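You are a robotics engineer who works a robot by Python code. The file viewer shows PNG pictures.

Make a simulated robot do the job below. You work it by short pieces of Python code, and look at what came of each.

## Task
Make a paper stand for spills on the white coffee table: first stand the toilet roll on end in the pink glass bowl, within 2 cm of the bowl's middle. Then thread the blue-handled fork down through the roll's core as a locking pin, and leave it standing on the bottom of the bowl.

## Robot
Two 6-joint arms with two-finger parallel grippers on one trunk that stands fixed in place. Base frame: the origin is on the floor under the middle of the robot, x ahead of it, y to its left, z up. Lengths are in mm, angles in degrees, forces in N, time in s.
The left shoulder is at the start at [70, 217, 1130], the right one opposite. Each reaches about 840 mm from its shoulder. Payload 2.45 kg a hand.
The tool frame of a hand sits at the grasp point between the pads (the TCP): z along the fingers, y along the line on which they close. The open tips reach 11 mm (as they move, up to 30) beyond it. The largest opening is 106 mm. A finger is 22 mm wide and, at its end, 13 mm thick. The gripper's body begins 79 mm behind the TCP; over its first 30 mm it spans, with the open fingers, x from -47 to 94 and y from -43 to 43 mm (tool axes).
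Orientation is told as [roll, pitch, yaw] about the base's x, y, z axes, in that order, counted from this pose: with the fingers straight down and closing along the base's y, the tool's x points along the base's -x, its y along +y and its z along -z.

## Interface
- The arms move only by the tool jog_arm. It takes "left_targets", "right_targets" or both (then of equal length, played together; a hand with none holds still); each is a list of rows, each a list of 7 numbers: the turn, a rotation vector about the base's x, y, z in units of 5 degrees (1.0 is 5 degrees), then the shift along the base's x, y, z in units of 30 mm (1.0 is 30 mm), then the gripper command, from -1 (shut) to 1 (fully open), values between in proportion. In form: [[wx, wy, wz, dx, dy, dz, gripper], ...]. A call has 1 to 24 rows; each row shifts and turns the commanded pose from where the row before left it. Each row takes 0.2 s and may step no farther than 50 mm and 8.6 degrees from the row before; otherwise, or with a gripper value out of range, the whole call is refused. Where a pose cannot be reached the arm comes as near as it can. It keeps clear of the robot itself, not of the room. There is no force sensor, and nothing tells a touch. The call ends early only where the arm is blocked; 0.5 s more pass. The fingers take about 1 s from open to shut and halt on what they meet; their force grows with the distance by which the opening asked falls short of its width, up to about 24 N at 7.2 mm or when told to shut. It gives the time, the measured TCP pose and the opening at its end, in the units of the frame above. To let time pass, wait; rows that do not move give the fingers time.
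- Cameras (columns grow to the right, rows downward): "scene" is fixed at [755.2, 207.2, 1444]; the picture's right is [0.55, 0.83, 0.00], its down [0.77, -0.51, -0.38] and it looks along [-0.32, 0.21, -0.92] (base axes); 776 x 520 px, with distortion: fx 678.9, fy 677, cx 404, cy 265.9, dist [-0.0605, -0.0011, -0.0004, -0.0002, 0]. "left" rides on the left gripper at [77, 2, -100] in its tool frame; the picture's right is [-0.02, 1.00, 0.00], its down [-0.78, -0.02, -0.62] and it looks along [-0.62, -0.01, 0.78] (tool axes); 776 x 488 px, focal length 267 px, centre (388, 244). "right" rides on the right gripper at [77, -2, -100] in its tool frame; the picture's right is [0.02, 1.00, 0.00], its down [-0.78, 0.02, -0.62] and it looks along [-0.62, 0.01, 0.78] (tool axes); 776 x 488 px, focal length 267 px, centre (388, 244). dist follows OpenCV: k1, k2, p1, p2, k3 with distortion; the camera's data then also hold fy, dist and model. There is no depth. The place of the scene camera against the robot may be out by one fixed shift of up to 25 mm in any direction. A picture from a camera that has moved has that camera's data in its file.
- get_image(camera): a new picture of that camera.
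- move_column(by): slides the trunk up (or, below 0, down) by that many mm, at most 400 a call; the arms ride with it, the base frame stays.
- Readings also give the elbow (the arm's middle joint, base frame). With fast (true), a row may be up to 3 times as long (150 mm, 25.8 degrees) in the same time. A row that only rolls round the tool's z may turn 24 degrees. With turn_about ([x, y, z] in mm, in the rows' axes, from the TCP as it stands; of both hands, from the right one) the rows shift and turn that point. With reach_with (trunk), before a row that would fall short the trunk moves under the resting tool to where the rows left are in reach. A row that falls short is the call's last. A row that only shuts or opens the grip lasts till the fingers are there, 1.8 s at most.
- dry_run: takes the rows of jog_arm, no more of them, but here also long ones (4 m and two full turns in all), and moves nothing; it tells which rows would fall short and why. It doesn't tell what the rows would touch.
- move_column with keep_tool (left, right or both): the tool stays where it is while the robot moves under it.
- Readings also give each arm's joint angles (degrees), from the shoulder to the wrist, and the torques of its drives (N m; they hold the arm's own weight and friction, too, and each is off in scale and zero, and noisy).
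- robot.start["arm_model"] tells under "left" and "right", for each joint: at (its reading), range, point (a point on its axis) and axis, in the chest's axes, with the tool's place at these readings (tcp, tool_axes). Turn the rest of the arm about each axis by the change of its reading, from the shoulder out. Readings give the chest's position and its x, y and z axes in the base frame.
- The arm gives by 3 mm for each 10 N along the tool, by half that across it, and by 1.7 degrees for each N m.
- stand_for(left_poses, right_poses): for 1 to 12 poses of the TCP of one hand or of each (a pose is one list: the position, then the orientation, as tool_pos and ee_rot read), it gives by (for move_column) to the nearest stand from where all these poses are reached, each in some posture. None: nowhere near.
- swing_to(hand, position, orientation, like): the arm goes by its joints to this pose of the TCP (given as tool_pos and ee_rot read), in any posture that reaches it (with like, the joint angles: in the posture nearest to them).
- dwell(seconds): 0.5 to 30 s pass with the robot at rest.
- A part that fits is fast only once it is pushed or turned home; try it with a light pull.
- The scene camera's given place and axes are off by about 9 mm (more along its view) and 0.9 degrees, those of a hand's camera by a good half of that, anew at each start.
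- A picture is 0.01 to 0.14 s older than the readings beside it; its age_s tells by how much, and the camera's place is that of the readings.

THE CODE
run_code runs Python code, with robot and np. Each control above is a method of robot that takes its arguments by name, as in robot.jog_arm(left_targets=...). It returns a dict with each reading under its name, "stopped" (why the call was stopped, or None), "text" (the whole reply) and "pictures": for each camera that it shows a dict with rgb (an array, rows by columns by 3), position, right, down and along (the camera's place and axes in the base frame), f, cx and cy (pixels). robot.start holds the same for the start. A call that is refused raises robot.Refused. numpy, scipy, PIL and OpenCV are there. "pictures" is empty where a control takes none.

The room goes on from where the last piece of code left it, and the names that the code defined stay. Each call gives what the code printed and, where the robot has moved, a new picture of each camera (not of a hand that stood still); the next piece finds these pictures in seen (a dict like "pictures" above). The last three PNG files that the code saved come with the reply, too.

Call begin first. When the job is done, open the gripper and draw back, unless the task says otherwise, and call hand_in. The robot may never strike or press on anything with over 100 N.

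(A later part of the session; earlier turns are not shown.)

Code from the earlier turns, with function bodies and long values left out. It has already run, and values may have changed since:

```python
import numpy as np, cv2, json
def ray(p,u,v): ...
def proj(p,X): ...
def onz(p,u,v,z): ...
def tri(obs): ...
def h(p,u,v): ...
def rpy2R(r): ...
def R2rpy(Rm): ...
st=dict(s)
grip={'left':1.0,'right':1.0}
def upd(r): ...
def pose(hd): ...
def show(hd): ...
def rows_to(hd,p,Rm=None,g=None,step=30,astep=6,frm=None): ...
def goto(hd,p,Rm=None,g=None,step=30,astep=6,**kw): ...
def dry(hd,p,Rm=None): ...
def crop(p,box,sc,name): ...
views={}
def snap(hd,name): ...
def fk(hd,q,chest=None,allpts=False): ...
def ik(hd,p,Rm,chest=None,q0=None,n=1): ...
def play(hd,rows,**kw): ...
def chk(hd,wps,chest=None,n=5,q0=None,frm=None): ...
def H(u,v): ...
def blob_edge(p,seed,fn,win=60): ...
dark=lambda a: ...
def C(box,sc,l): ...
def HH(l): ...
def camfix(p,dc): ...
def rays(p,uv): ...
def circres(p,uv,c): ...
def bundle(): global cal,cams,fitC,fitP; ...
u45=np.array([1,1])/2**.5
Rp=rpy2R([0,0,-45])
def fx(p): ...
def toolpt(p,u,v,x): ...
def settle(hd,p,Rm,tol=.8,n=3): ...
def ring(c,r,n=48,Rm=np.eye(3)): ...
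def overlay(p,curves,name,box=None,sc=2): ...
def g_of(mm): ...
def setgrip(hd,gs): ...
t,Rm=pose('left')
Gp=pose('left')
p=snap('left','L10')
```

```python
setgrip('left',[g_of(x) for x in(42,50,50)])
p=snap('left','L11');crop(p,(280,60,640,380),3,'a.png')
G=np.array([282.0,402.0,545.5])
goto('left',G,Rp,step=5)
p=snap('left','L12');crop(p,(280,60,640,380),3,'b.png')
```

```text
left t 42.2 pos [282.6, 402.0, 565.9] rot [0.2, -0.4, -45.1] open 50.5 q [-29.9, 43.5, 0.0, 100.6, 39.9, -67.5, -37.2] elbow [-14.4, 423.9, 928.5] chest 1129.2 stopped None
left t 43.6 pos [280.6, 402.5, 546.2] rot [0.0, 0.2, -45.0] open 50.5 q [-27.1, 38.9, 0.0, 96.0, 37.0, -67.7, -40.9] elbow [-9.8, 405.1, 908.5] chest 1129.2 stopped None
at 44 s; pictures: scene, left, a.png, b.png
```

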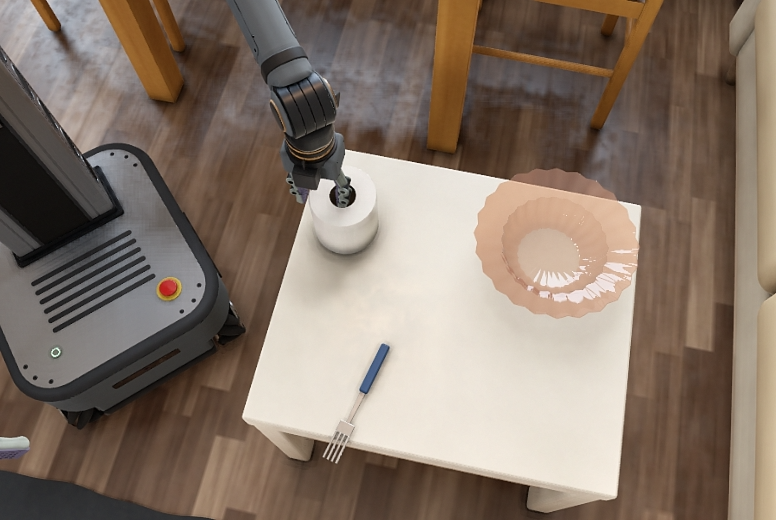

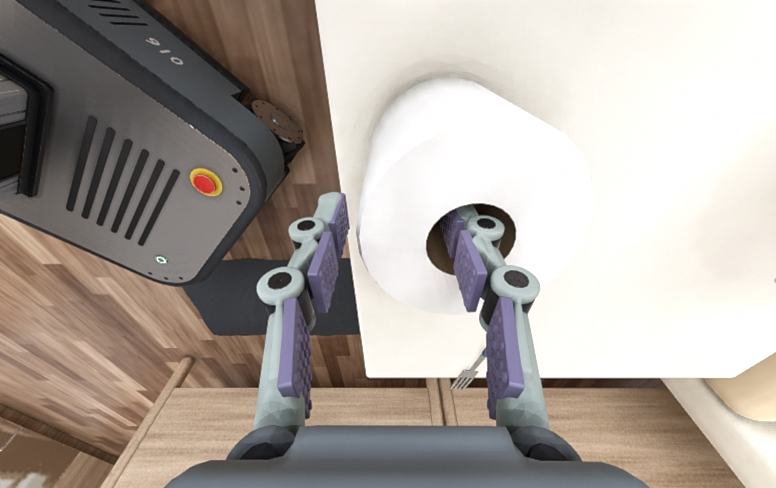

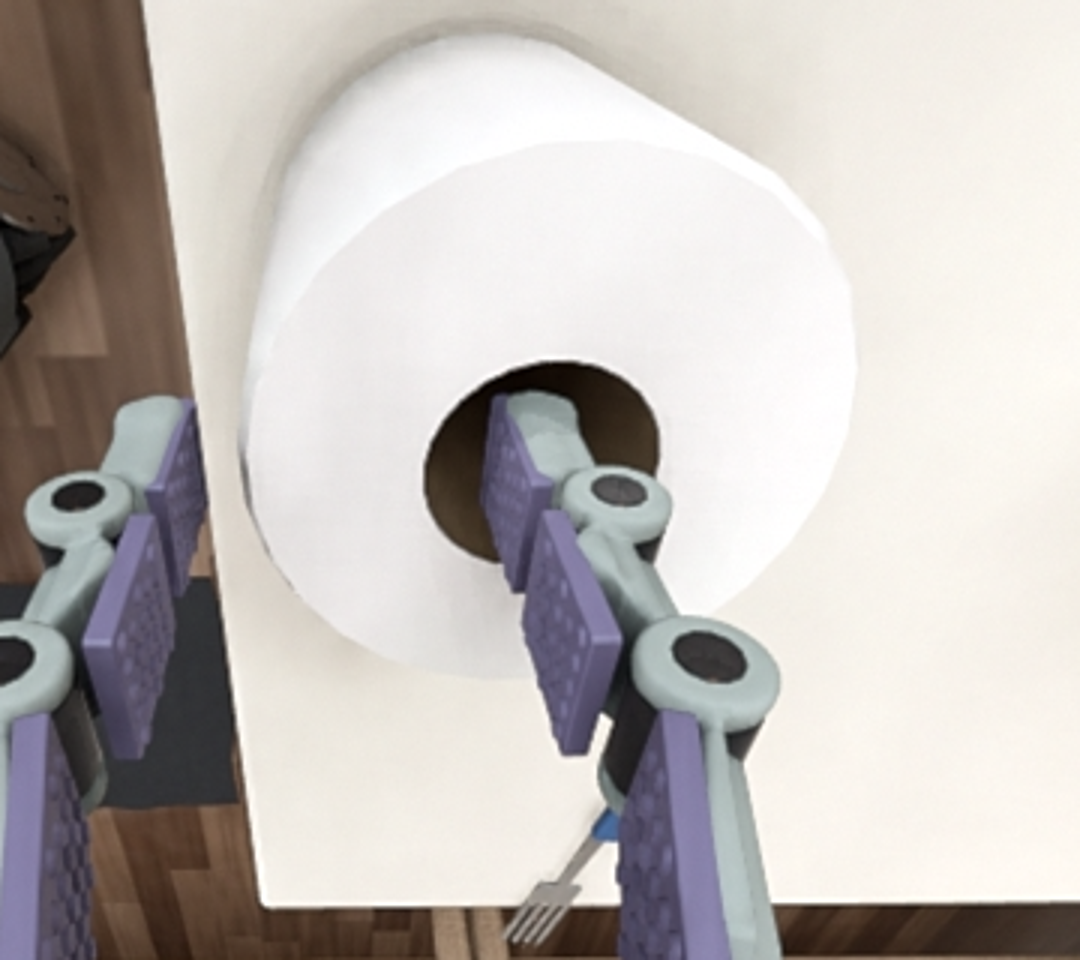

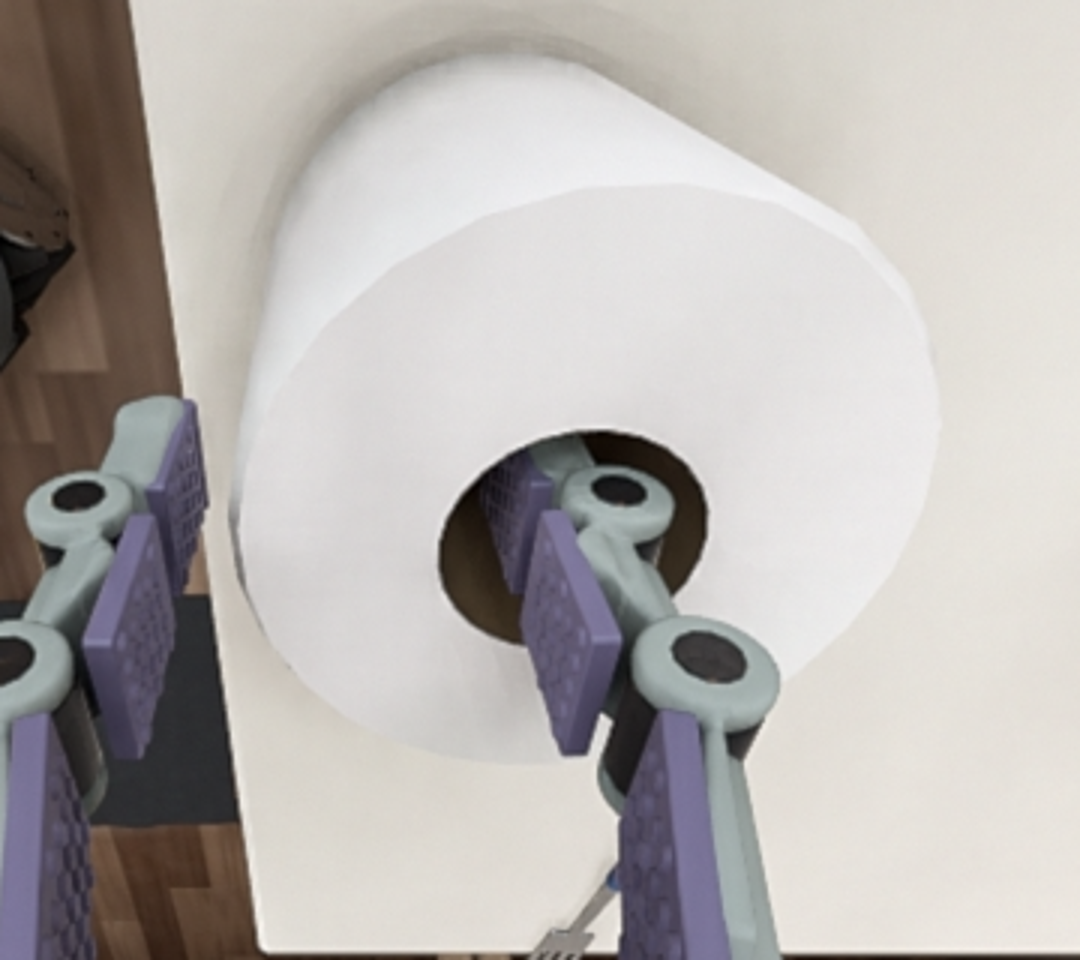

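```python
setgrip('left',[g_of(x) for x in(43,37,27,27,27,27)])
setgrip('left',[g_of(27)]*5)
Gp=pose('left')
p=snap('left','L13');crop(p,(280,60,640,380),3,'a.png')
goto('left',Gp[0]+[0,0,15],Rp,step=4)
p=snap('left','L14');crop(p,(280,60,640,380),3,'b.png')
```

```text
left t 45.7 pos [282.8, 402.1, 547.2] rot [0.0, 0.3, -45.1] open 31.7 q [-27.1, 38.9, 0.0, 96.2, 36.8, -67.9, -40.8] elbow [-8.3, 404.5, 907.9] chest 1129.2 stopped None
left t 46.8 pos [282.9, 402.1, 547.2] rot [-0.1, 0.3, -45.1] open 31.7 q [-27.1, 38.9, 0.0, 96.1, 36.9, -68.0, -40.9] elbow [-11.7, 401.9, 907.7] chest 1129.2 stopped None
left t 48.2 pos [280.6, 404.8, 560.6] rot [0.0, -0.2, -45.1] open 31.7 q [-29.0, 42.4, 0.0, 99.1, 39.6, -67.6, -38.5] elbow [-13.9, 416.6, 921.1] chest 1129.2 stopped None
at 48 s; pictures: scene, left, a.png, b.png
```

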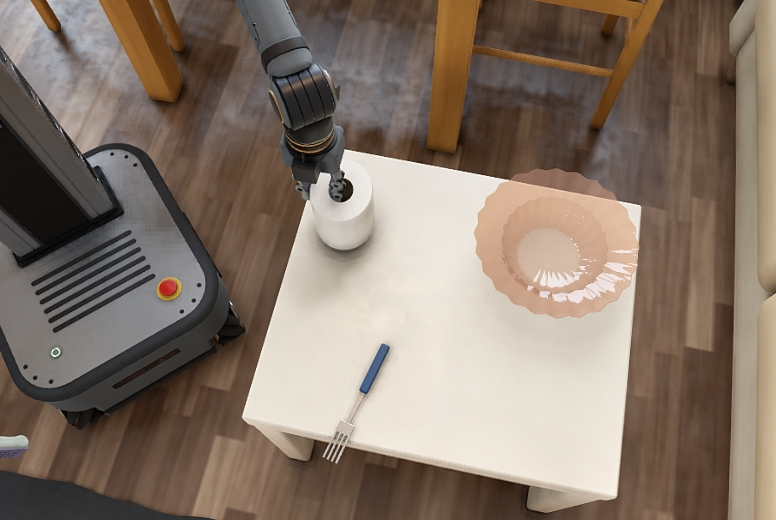

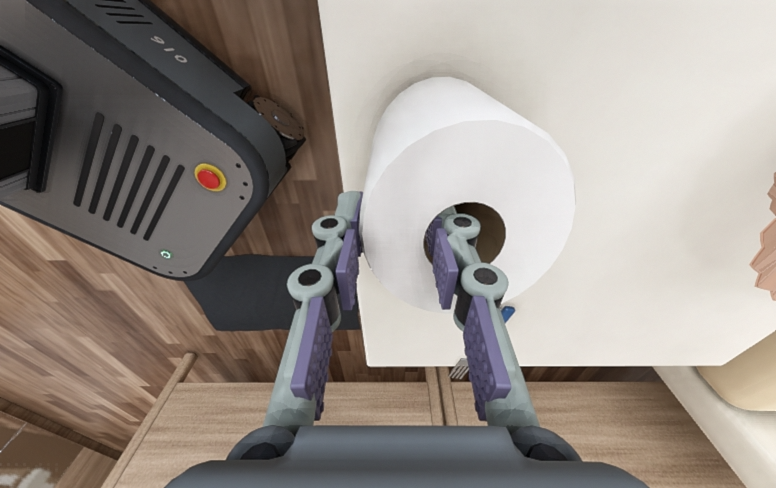

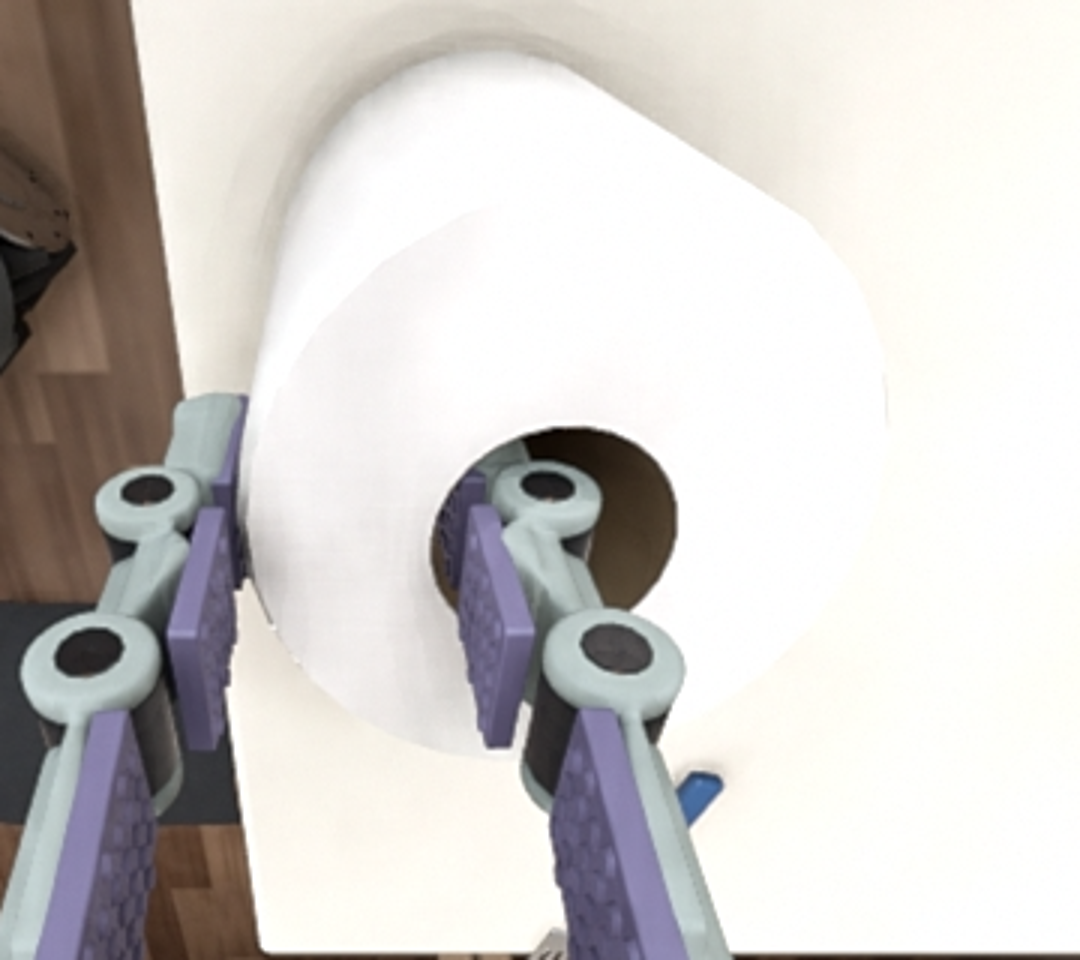

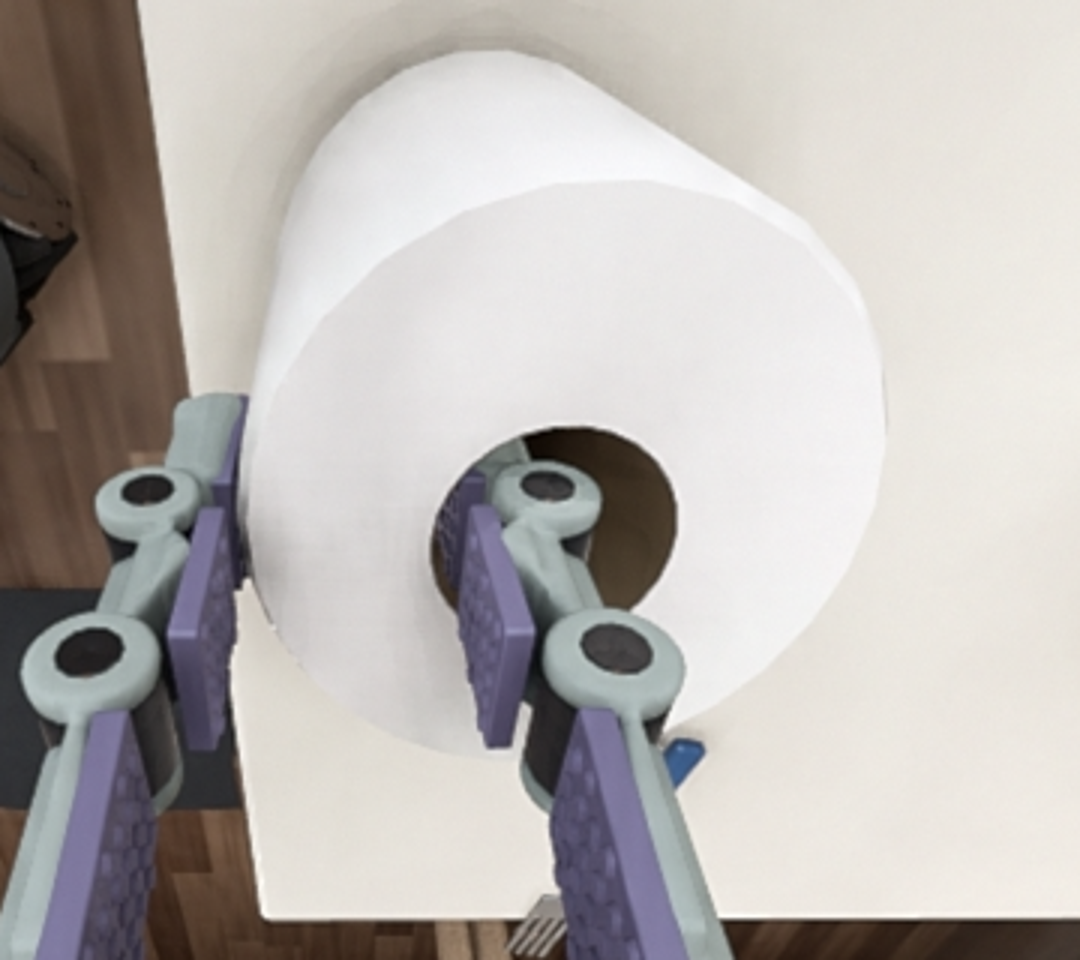

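```python
q=np.array(st['left_joint angles'])
for pos in ([400,525,630],[440,570,630],[470,605,630],[506,647,630],[506,647,550]):
    out=[]
    for ch in (1130,1050,980,920,880,850,830):
        q1,e=ik('left',np.array(pos,float),Rp,ch,[30,45,0,55,35,-90,-70]);out.append((ch,int(q1[3]),int(q1[5]),round(e,1)))
    print(pos,out)
```

```text
[400, 525, 630] [(1130, 73, -78, np.float64(0.0)), (1050, 85, -82, np.float64(0.0)), (980, 92, -75, np.float64(0.0)), (920, 93, -78, np.float64(12.3)), (880, 93, -86, np.float64(17.4)), (850, 93, -91, np.float64(18.7)), (830, 93, -94, np.float64(18.4))]
[440, 570, 630] [(1130, 51, -78, np.float64(0.0)), (1050, 66, -88, np.float64(0.0)), (980, 74, -94, np.float64(0.0)), (920, 78, -99, np.float64(0.0)), (880, 80, -103, np.float64(0.0)), (850, 80, -107, np.float64(0.0)), (830, 80, -111, np.float64(0.0))]
[470, 605, 630] [(1130, 10, -67, np.float64(2.4)), (1050, 46, -87, np.float64(0.0)), (980, 56, -96, np.float64(0.0)), (920, 61, -103, np.float64(0.0)), (880, 63, -108, np.float64(0.0)), (850, 63, -112, np.float64(0.0)), (830, 63, -114, np.float64(1.0))]
[506, 647, 630] [(1130, 10, -64, np.float64(44.1)), (1050, 10, -74, np.float64(19.0)), (980, 10, -82, np.float64(3.6)), (920, 26, -94, np.float64(0.0)), (880, 30, -100, np.float64(0.0)), (850, 31, -104, np.float64(0.0)), (830, 31, -105, np.float64(0.0))]
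[506, 647, 550] [(1130, 10, -55, np.float64(77.2)), (1050, 10, -64, np.float64(44.1)), (980, 10, -73, np.float64(21.7)), (920, 10, -80, np.float64(7.4)), (880, 10, -84, np.float64(0.4)), (850, 24, -93, np.float64(0.0)), (830, 27, -96, np.float64(0.0))]
at 48 s; pictures: none, as the robot has not moved
```

```python
t,_=pose('left')
goto('left',[t[0]+5,t[1]+5,620],Rp,step=15)
goto('left',[430,560,650],Rp,step=20)
r=upd(robot.move_column(by=-120,keep_tool='left'));show('left');show('right');print([l for l in r['text'].split('\n') if 'short' in l or 'reach' in l])
```

```text
left t 49.5 pos [285.9, 406.0, 621.0] rot [0.0, -0.2, -44.8] open 31.7 q [-36.2, 60.6, 0.0, 109.8, 50.8, -64.8, -25.8] elbow [8.1, 476.7, 994.4] chest 1129.2 stopped None
left t 52.2 pos [429.9, 562.4, 648.3] rot [-0.1, 0.1, -45.2] open 31.7 q [11.0, 46.6, 0.0, 62.7, 45.7, -82.0, -64.8] elbow [138.4, 432.6, 935.6] chest 1127.8 stopped None
left t 54.7 pos [429.7, 562.6, 648.4] rot [-0.1, 0.3, -45.1] open 31.7 q [6.4, 62.2, 0.0, 79.1, 61.3, -91.4, -54.7] elbow [115.2, 481.2, 876.3] chest 1010.1 stopped None
right t 54.7 pos [580.8, -19.5, 750.2] rot [-0.2, -39.9, 75.0] open 105.9 q [31.9, -10.5, 0.0, 89.0, 29.4, -104.2, -58.8] elbow [247.6, -163.0, 776.1] chest 1010.1 stopped None
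[]
at 55 s; pictures: scene, right, left
```

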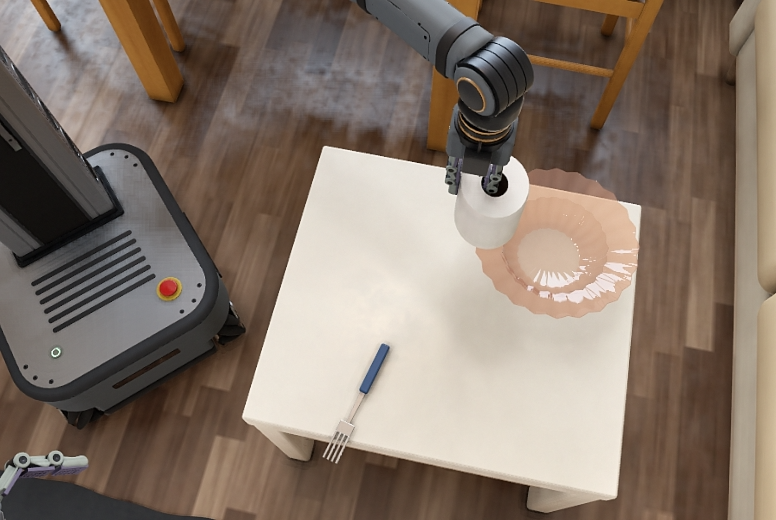

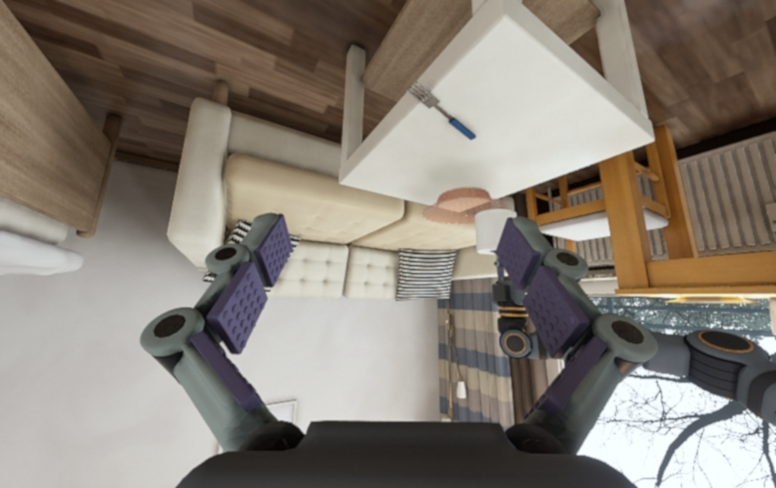

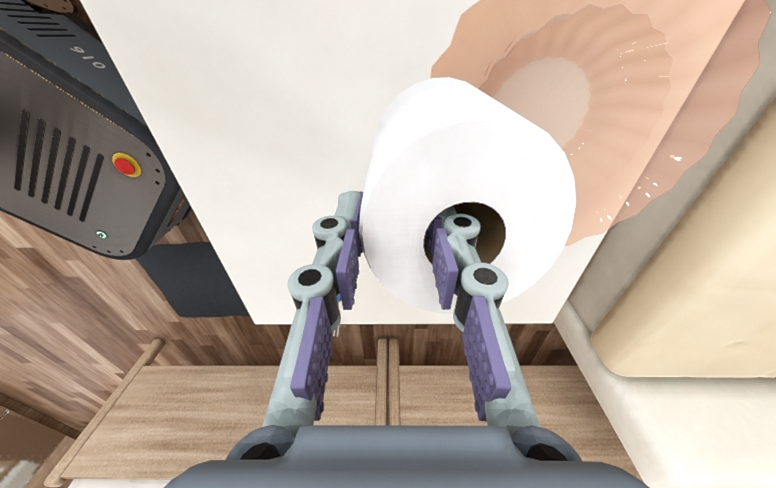

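```python
goto('left',[478,614,640],Rp,step=15)
r=upd(robot.move_column(by=-110,keep_tool='left'));show('left');print([l for l in r['text'].split('\n') if 'short' in l or 'reach' in l])
B=np.array([528.0,669.0])
goto('left',[*(B-32*u45),615],Rp,step=10)
r=upd(robot.move_column(by=-60,keep_tool='left'));show('left');show('right');print([l for l in r['text'].split('\n') if 'short' in l or 'reach' in l])
p=snap('left','L15')
overlay(p,[ring([*B,451.8],50.6),ring([*B,513.6],127,96),ring([*B,497.7],83)],'a.png')
```

```text
left t 56.2 pos [478.3, 612.8, 639.7] rot [0.0, 0.2, -45.1] open 31.7 q [32.7, 48.7, 0.0, 50.7, 39.1, -93.7, -73.6] elbow [199.5, 441.0, 859.8] chest 1010.2 stopped None
left t 58.5 pos [477.7, 613.9, 641.0] rot [0.0, -0.3, -45.1] open 31.7 q [38.1, 54.6, 0.0, 60.0, 42.6, -107.5, -70.4] elbow [200.8, 461.0, 783.2] chest 900.0 stopped None
[]
left t 60.0 pos [506.7, 647.3, 614.9] rot [-0.1, 0.2, -44.6] open 31.7 q [58.7, 46.6, 0.0, 31.0, 22.2, -97.6, -83.6] elbow [257.1, 433.6, 820.9] chest 900.1 stopped None
left t 61.4 pos [506.8, 646.9, 615.3] rot [0.0, 0.2, -44.6] open 31.7 q [63.5, 47.6, 0.0, 34.8, 19.8, -105.1, -83.6] elbow [261.9, 434.6, 778.3] chest 840.9 stopped None
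right t 61.4 pos [579.6, -19.6, 580.5] rot [-0.2, -39.9, 75.0] open 105.9 q [31.8, -10.5, 0.0, 89.1, 29.3, -104.1, -58.9] elbow [247.8, -161.0, 605.3] chest 840.9 stopped None
[]
at 61 s; pictures: scene, right, left, a.png
```

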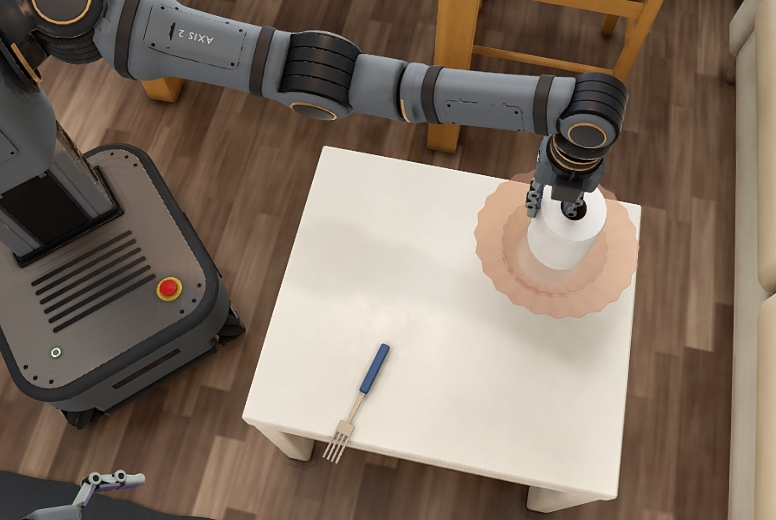

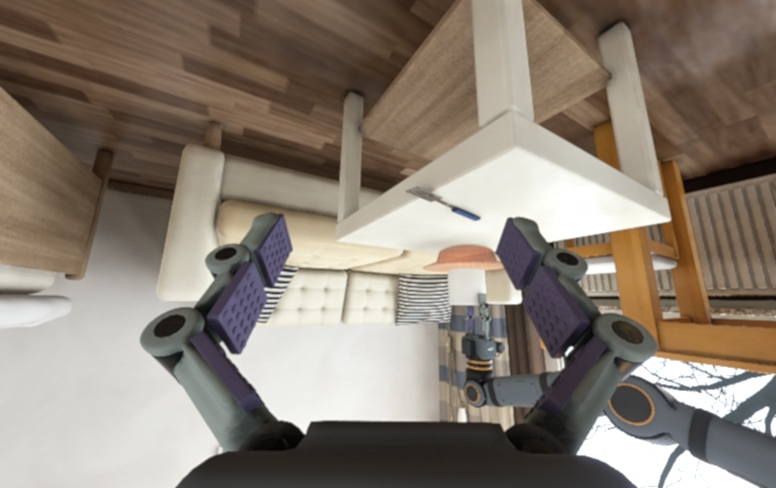

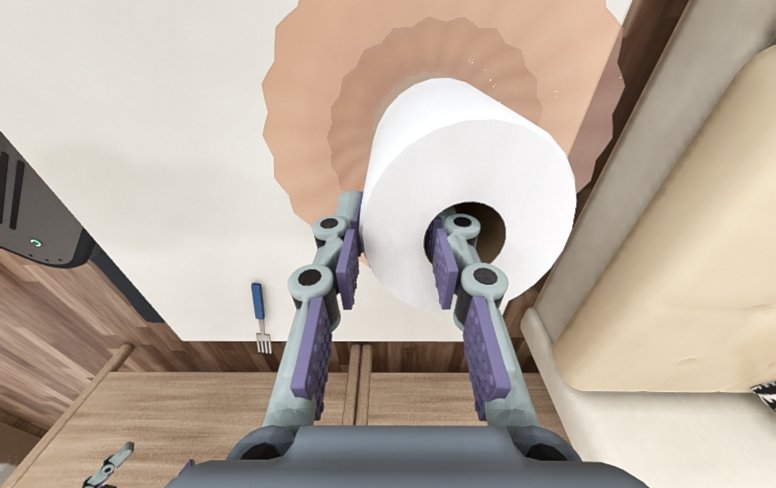

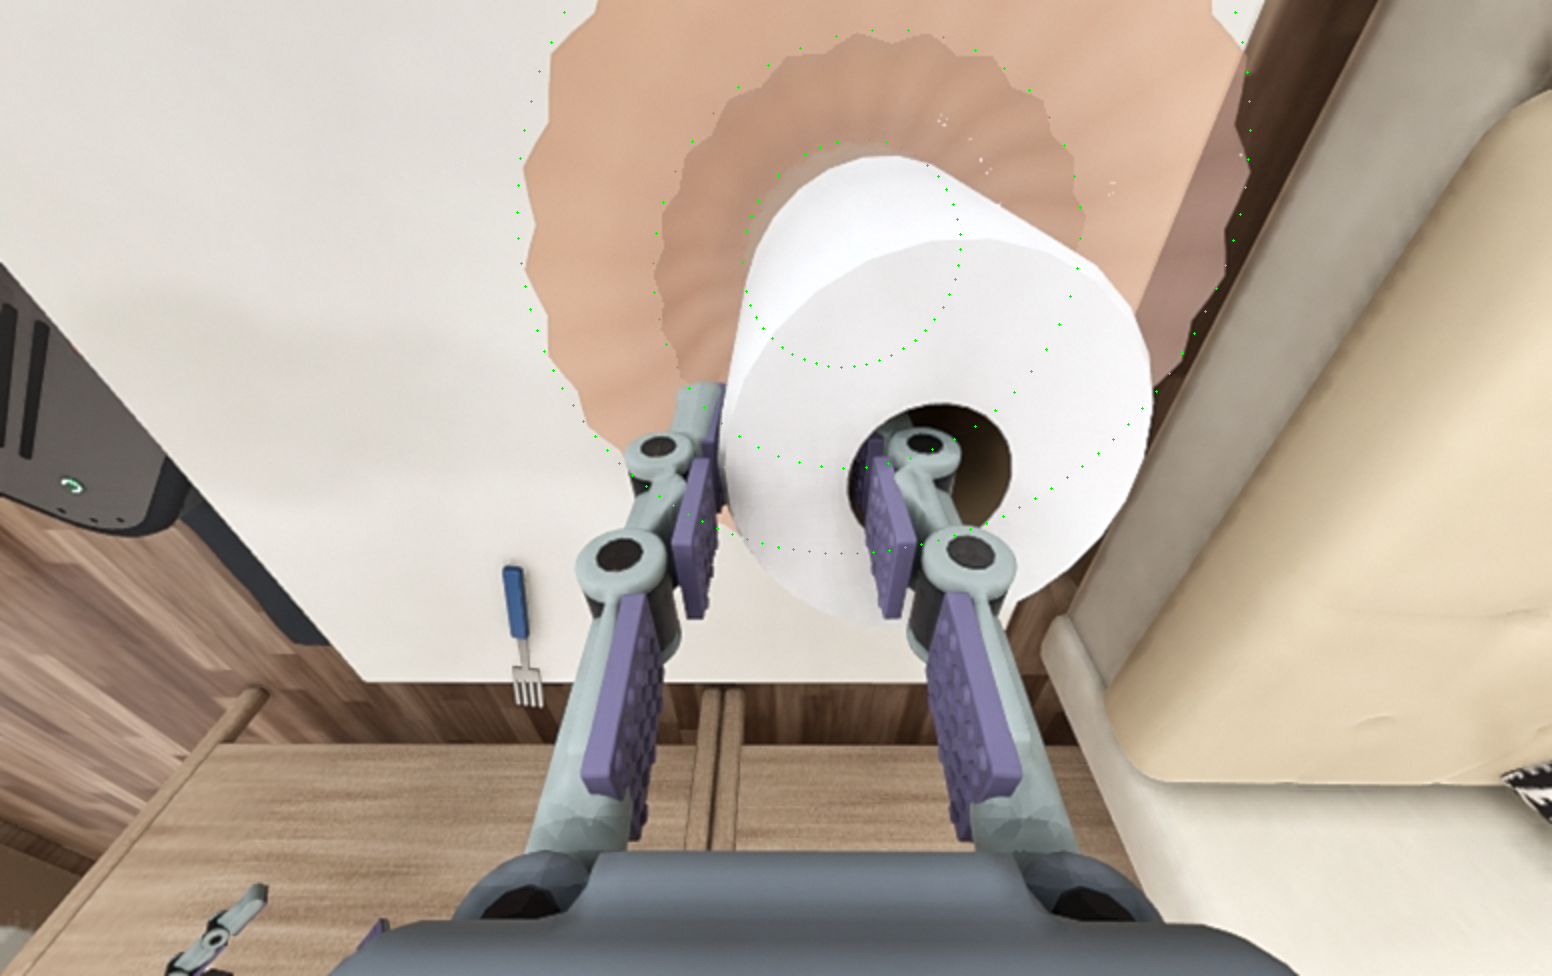

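```python
G=np.r_[B-31*u45+[1.0,0.5],575]
goto('left',G,Rp,step=8)
G[2]=561
goto('left',G,Rp,step=4);settle('left',G,Rp,tol=1.5,n=1)
p=snap('left','L16')
t,Rm=p['tcp'];rb=t+Rm@np.array([0,31,97])
overlay(p,[ring([*B,451.8],50.6),ring([*B,513.6],127,96),ring([*B,497.7],83)],'a.png',(200,0,700,340),3)
print(st['left_joint torques'])
q=snap('right','R1');crop(q,(400,220,540,360),7,'b.png')
```

```text
left t 63.8 pos [504.8, 646.5, 573.9] rot [0.2, -0.2, -45.1] open 31.7 q [58.5, 47.4, 0.0, 34.2, 23.1, -100.4, -83.4] elbow [256.2, 436.6, 761.5] chest 841.2 stopped None
left t 64.9 pos [507.2, 647.4, 562.2] rot [-0.2, 0.4, -45.1] open 31.7 q [60.6, 46.4, 0.0, 29.5, 20.7, -97.8, -84.6] elbow [261.5, 432.6, 764.9] chest 841.2 stopped None
left t 64.9 pos [507.2, 647.4, 562.2] rot [-0.2, 0.4, -45.1] open 31.7 q [60.6, 46.4, 0.0, 29.5, 20.7, -97.8, -84.6] elbow [261.5, 432.6, 764.9] chest 841.2 stopped None
[17.45, 5.7, 0.27, 8.58, -0.1, 0.1, 0.0]
at 65 s; pictures: scene, left, a.png, b.png
```

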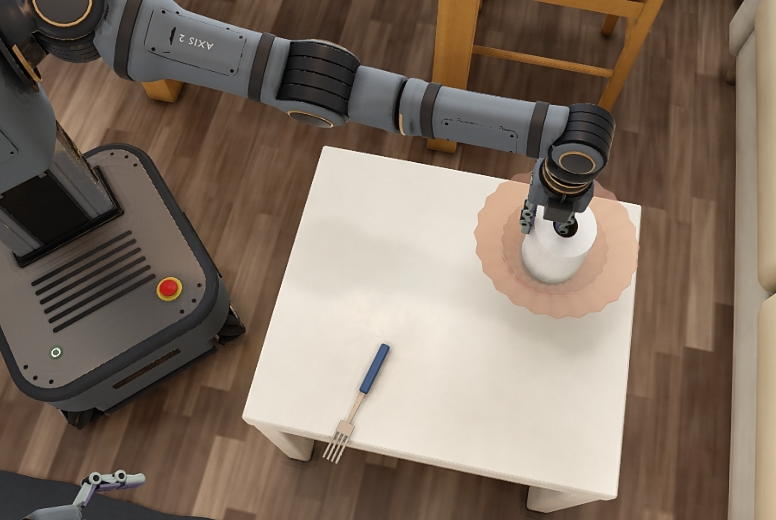

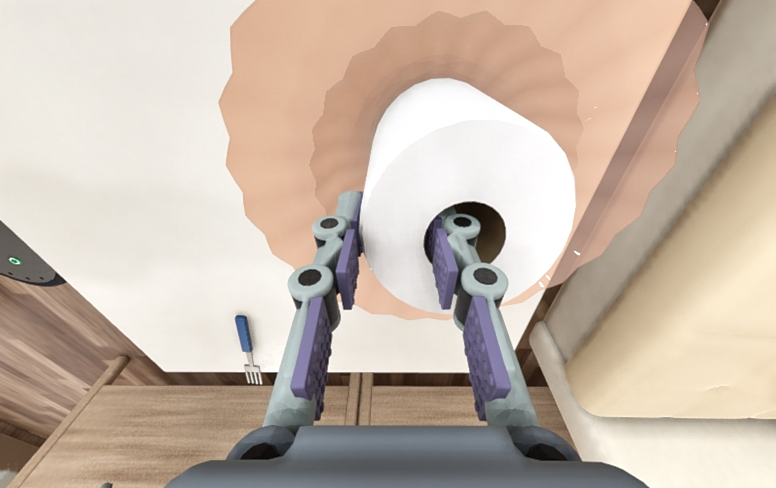

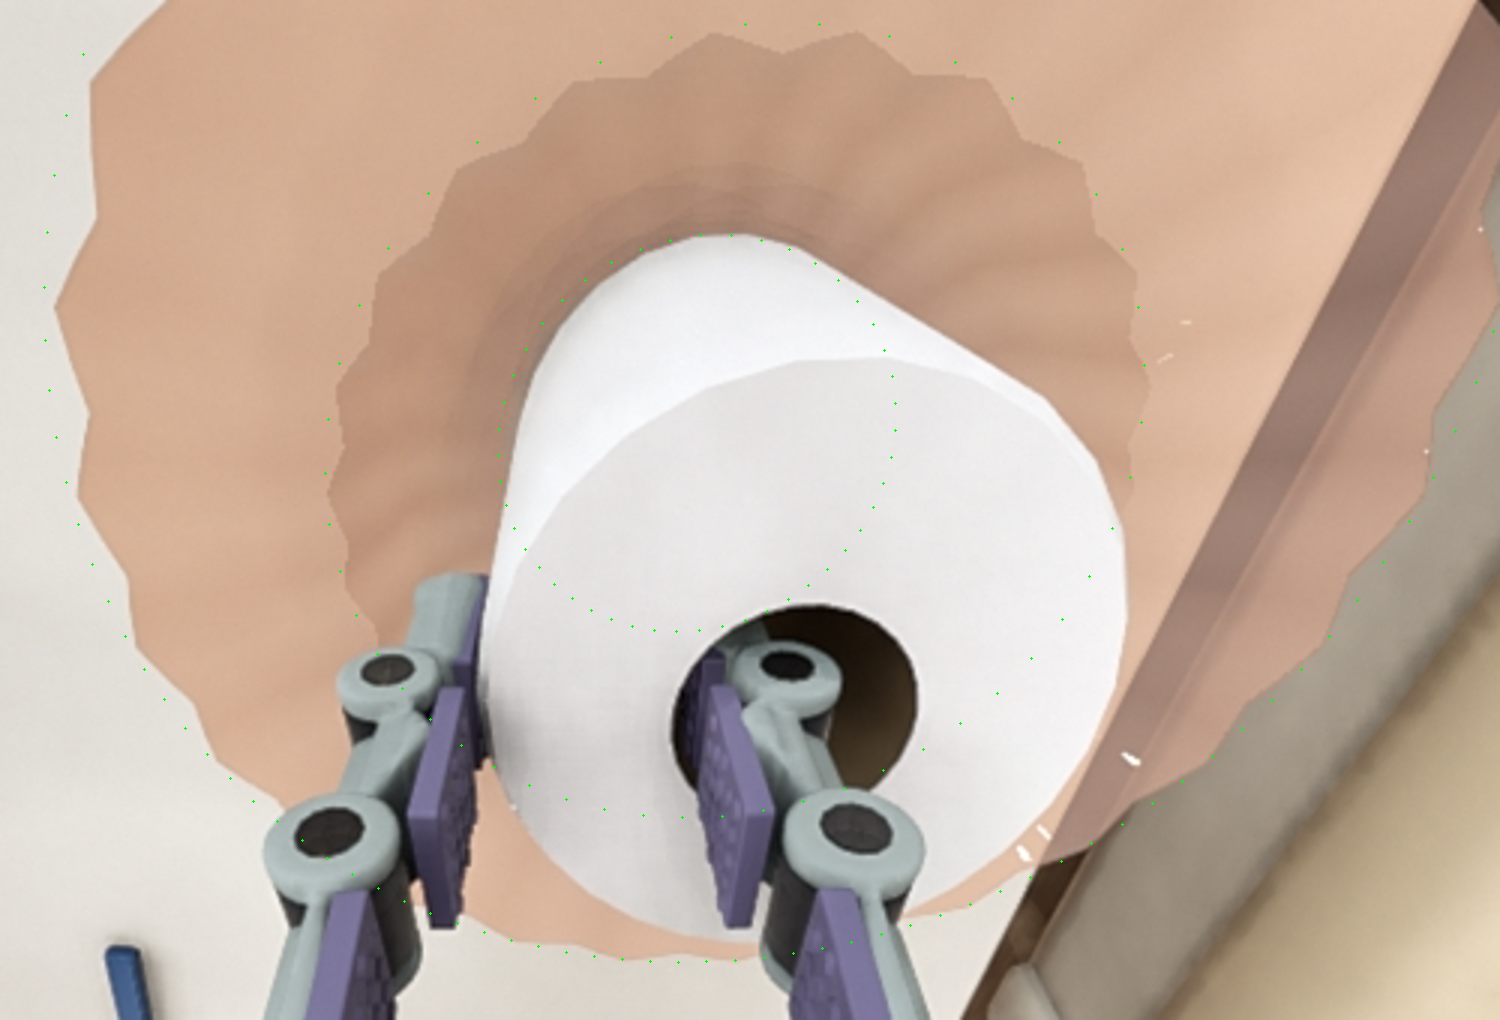

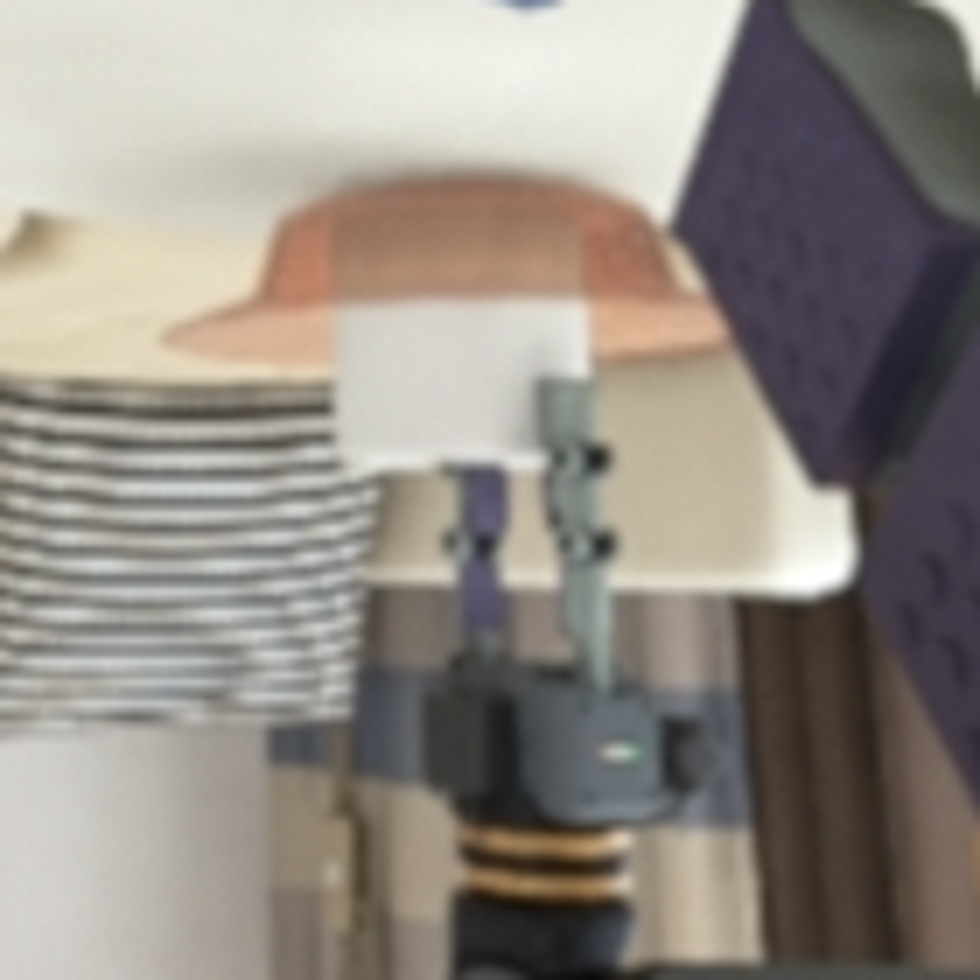

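```python
def rollsig(p):
    a=p['rgb'].astype(float).mean(2)
    col=a[190:225,468:478].mean(1);th=(col[:5].mean()+col.min())/2;i=np.argmax(col<th);top=190+i-1+(col[i-1]-th)/(col[i-1]-col[i])
    row=a[228:236,490:520].mean(0);th=(row[-5:].mean()+row[:5].mean())/2;i=np.argmax(row>th);rt=490+i-1+(th-row[i-1])/(row[i]-row[i-1])
    return round(top,2),round(rt,2)
print(rollsig(views['L14']),rollsig(views['L15']),rollsig(views['L16']))
base=rollsig(views['L16'])
for k in range(5):
    play('left',[[0,0,0,0,0,-1.25/30,grip['left']]]*2)
    p=snap('left','Lx');sg=rollsig(p)
    print(st['left_tool_pos'],st['left_ee_rot'],st['left_opening'],st['left_joint torques'],sg)
    if abs(sg[0]-base[0])>0.6 or abs(sg[1]-base[1])>0.6: break
q=snap('right','R1');crop(q,(400,220,540,360),7,'b.png')
```

```text
(np.float64(201.9), np.float64(505.14)) (np.float64(201.57), np.float64(505.16)) (np.float64(201.37), np.float64(505.22))
[506.4, 647.0, 559.4] [-0.2, 0.4, -45.1] 31.7 [16.75, 6.28, -0.02, 9.03, 0.08, 0.11, 0.02] (np.float64(201.32), np.float64(505.24))
[507.7, 647.4, 556.8] [-0.3, 0.4, -45.1] 31.7 [17.18, 6.33, 0.09, 8.77, 0.0, -0.05, 0.03] (np.float64(201.31), np.float64(505.24))
[508.3, 647.2, 556.3] [-0.3, 0.3, -45.1] 31.7 [17.02, 5.72, 0.1, 8.71, 0.05, 0.08, 0.02] (np.float64(201.27), np.float64(505.24))
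[508.9, 646.3, 554.1] [-0.3, 0.3, -45.1] 31.7 [17.02, 6.49, 0.04, 8.85, 0.07, -0.02, 0.03] (np.float64(201.25), np.float64(505.25))
[505.1, 646.9, 552.4] [-0.1, 0.5, -45.1] 31.7 [16.92, 5.85, 0.02, 8.07, -0.15, 0.08, 0.04] (np.float64(201.91), np.float64(505.17))
at 69 s; pictures: scene, left, b.png
```

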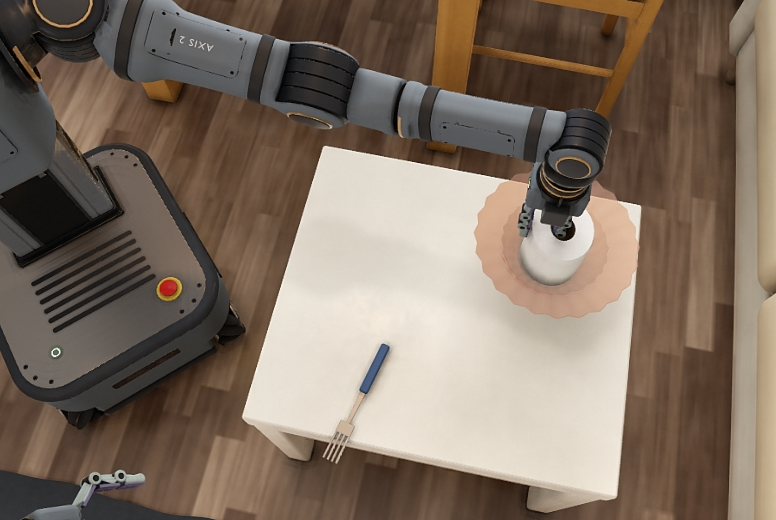

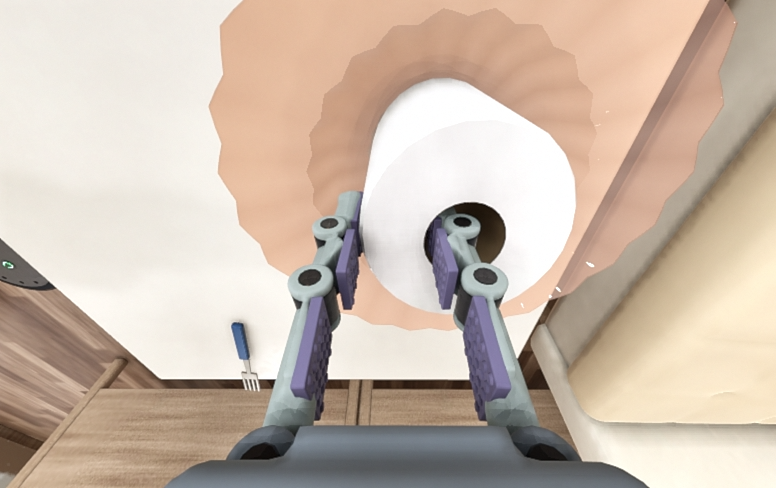

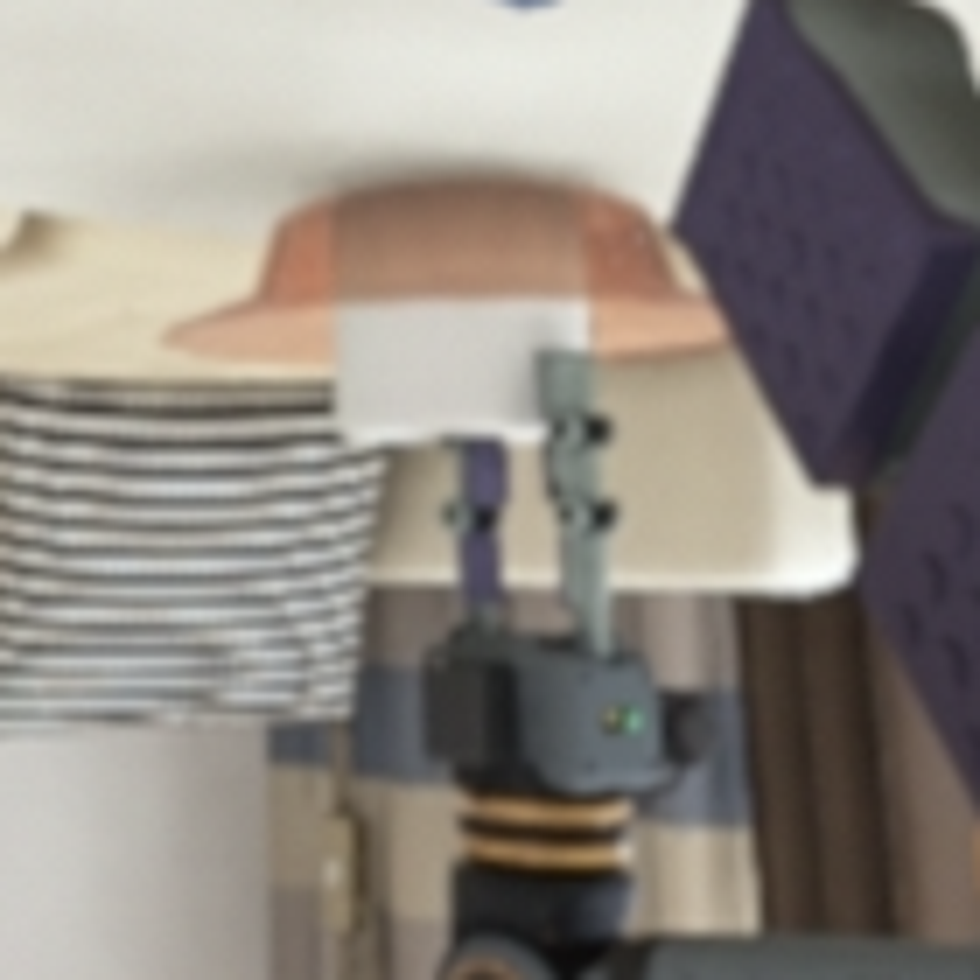

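```python
play('left',[[0,0,0,0,0,-1.2/30,grip['left']]])
p=snap('left','Lx');print(st['left_tool_pos'],st['left_joint torques'],rollsig(p))
setgrip('left',[g_of(x) for x in(36,42,48,52,52)])
p=snap('left','L17');crop(p,(200,0,700,340),3,'a.png')
q=snap('right','R1');crop(q,(400,220,540,360),7,'b.png')
```

```text
[505.1, 647.4, 552.3] [16.66, 5.64, 0.08, 8.3, -0.17, 0.2, -0.04] (np.float64(202.27), np.float64(505.17))
left t 71.1 pos [507.5, 647.1, 549.6] rot [-0.3, 0.5, -45.0] open 52.3 q [60.1, 46.0, 0.0, 28.1, 20.8, -95.9, -84.8] elbow [264.6, 433.2, 762.7] chest 841.2 stopped None
at 71 s; pictures: scene, left, a.png, b.png
```

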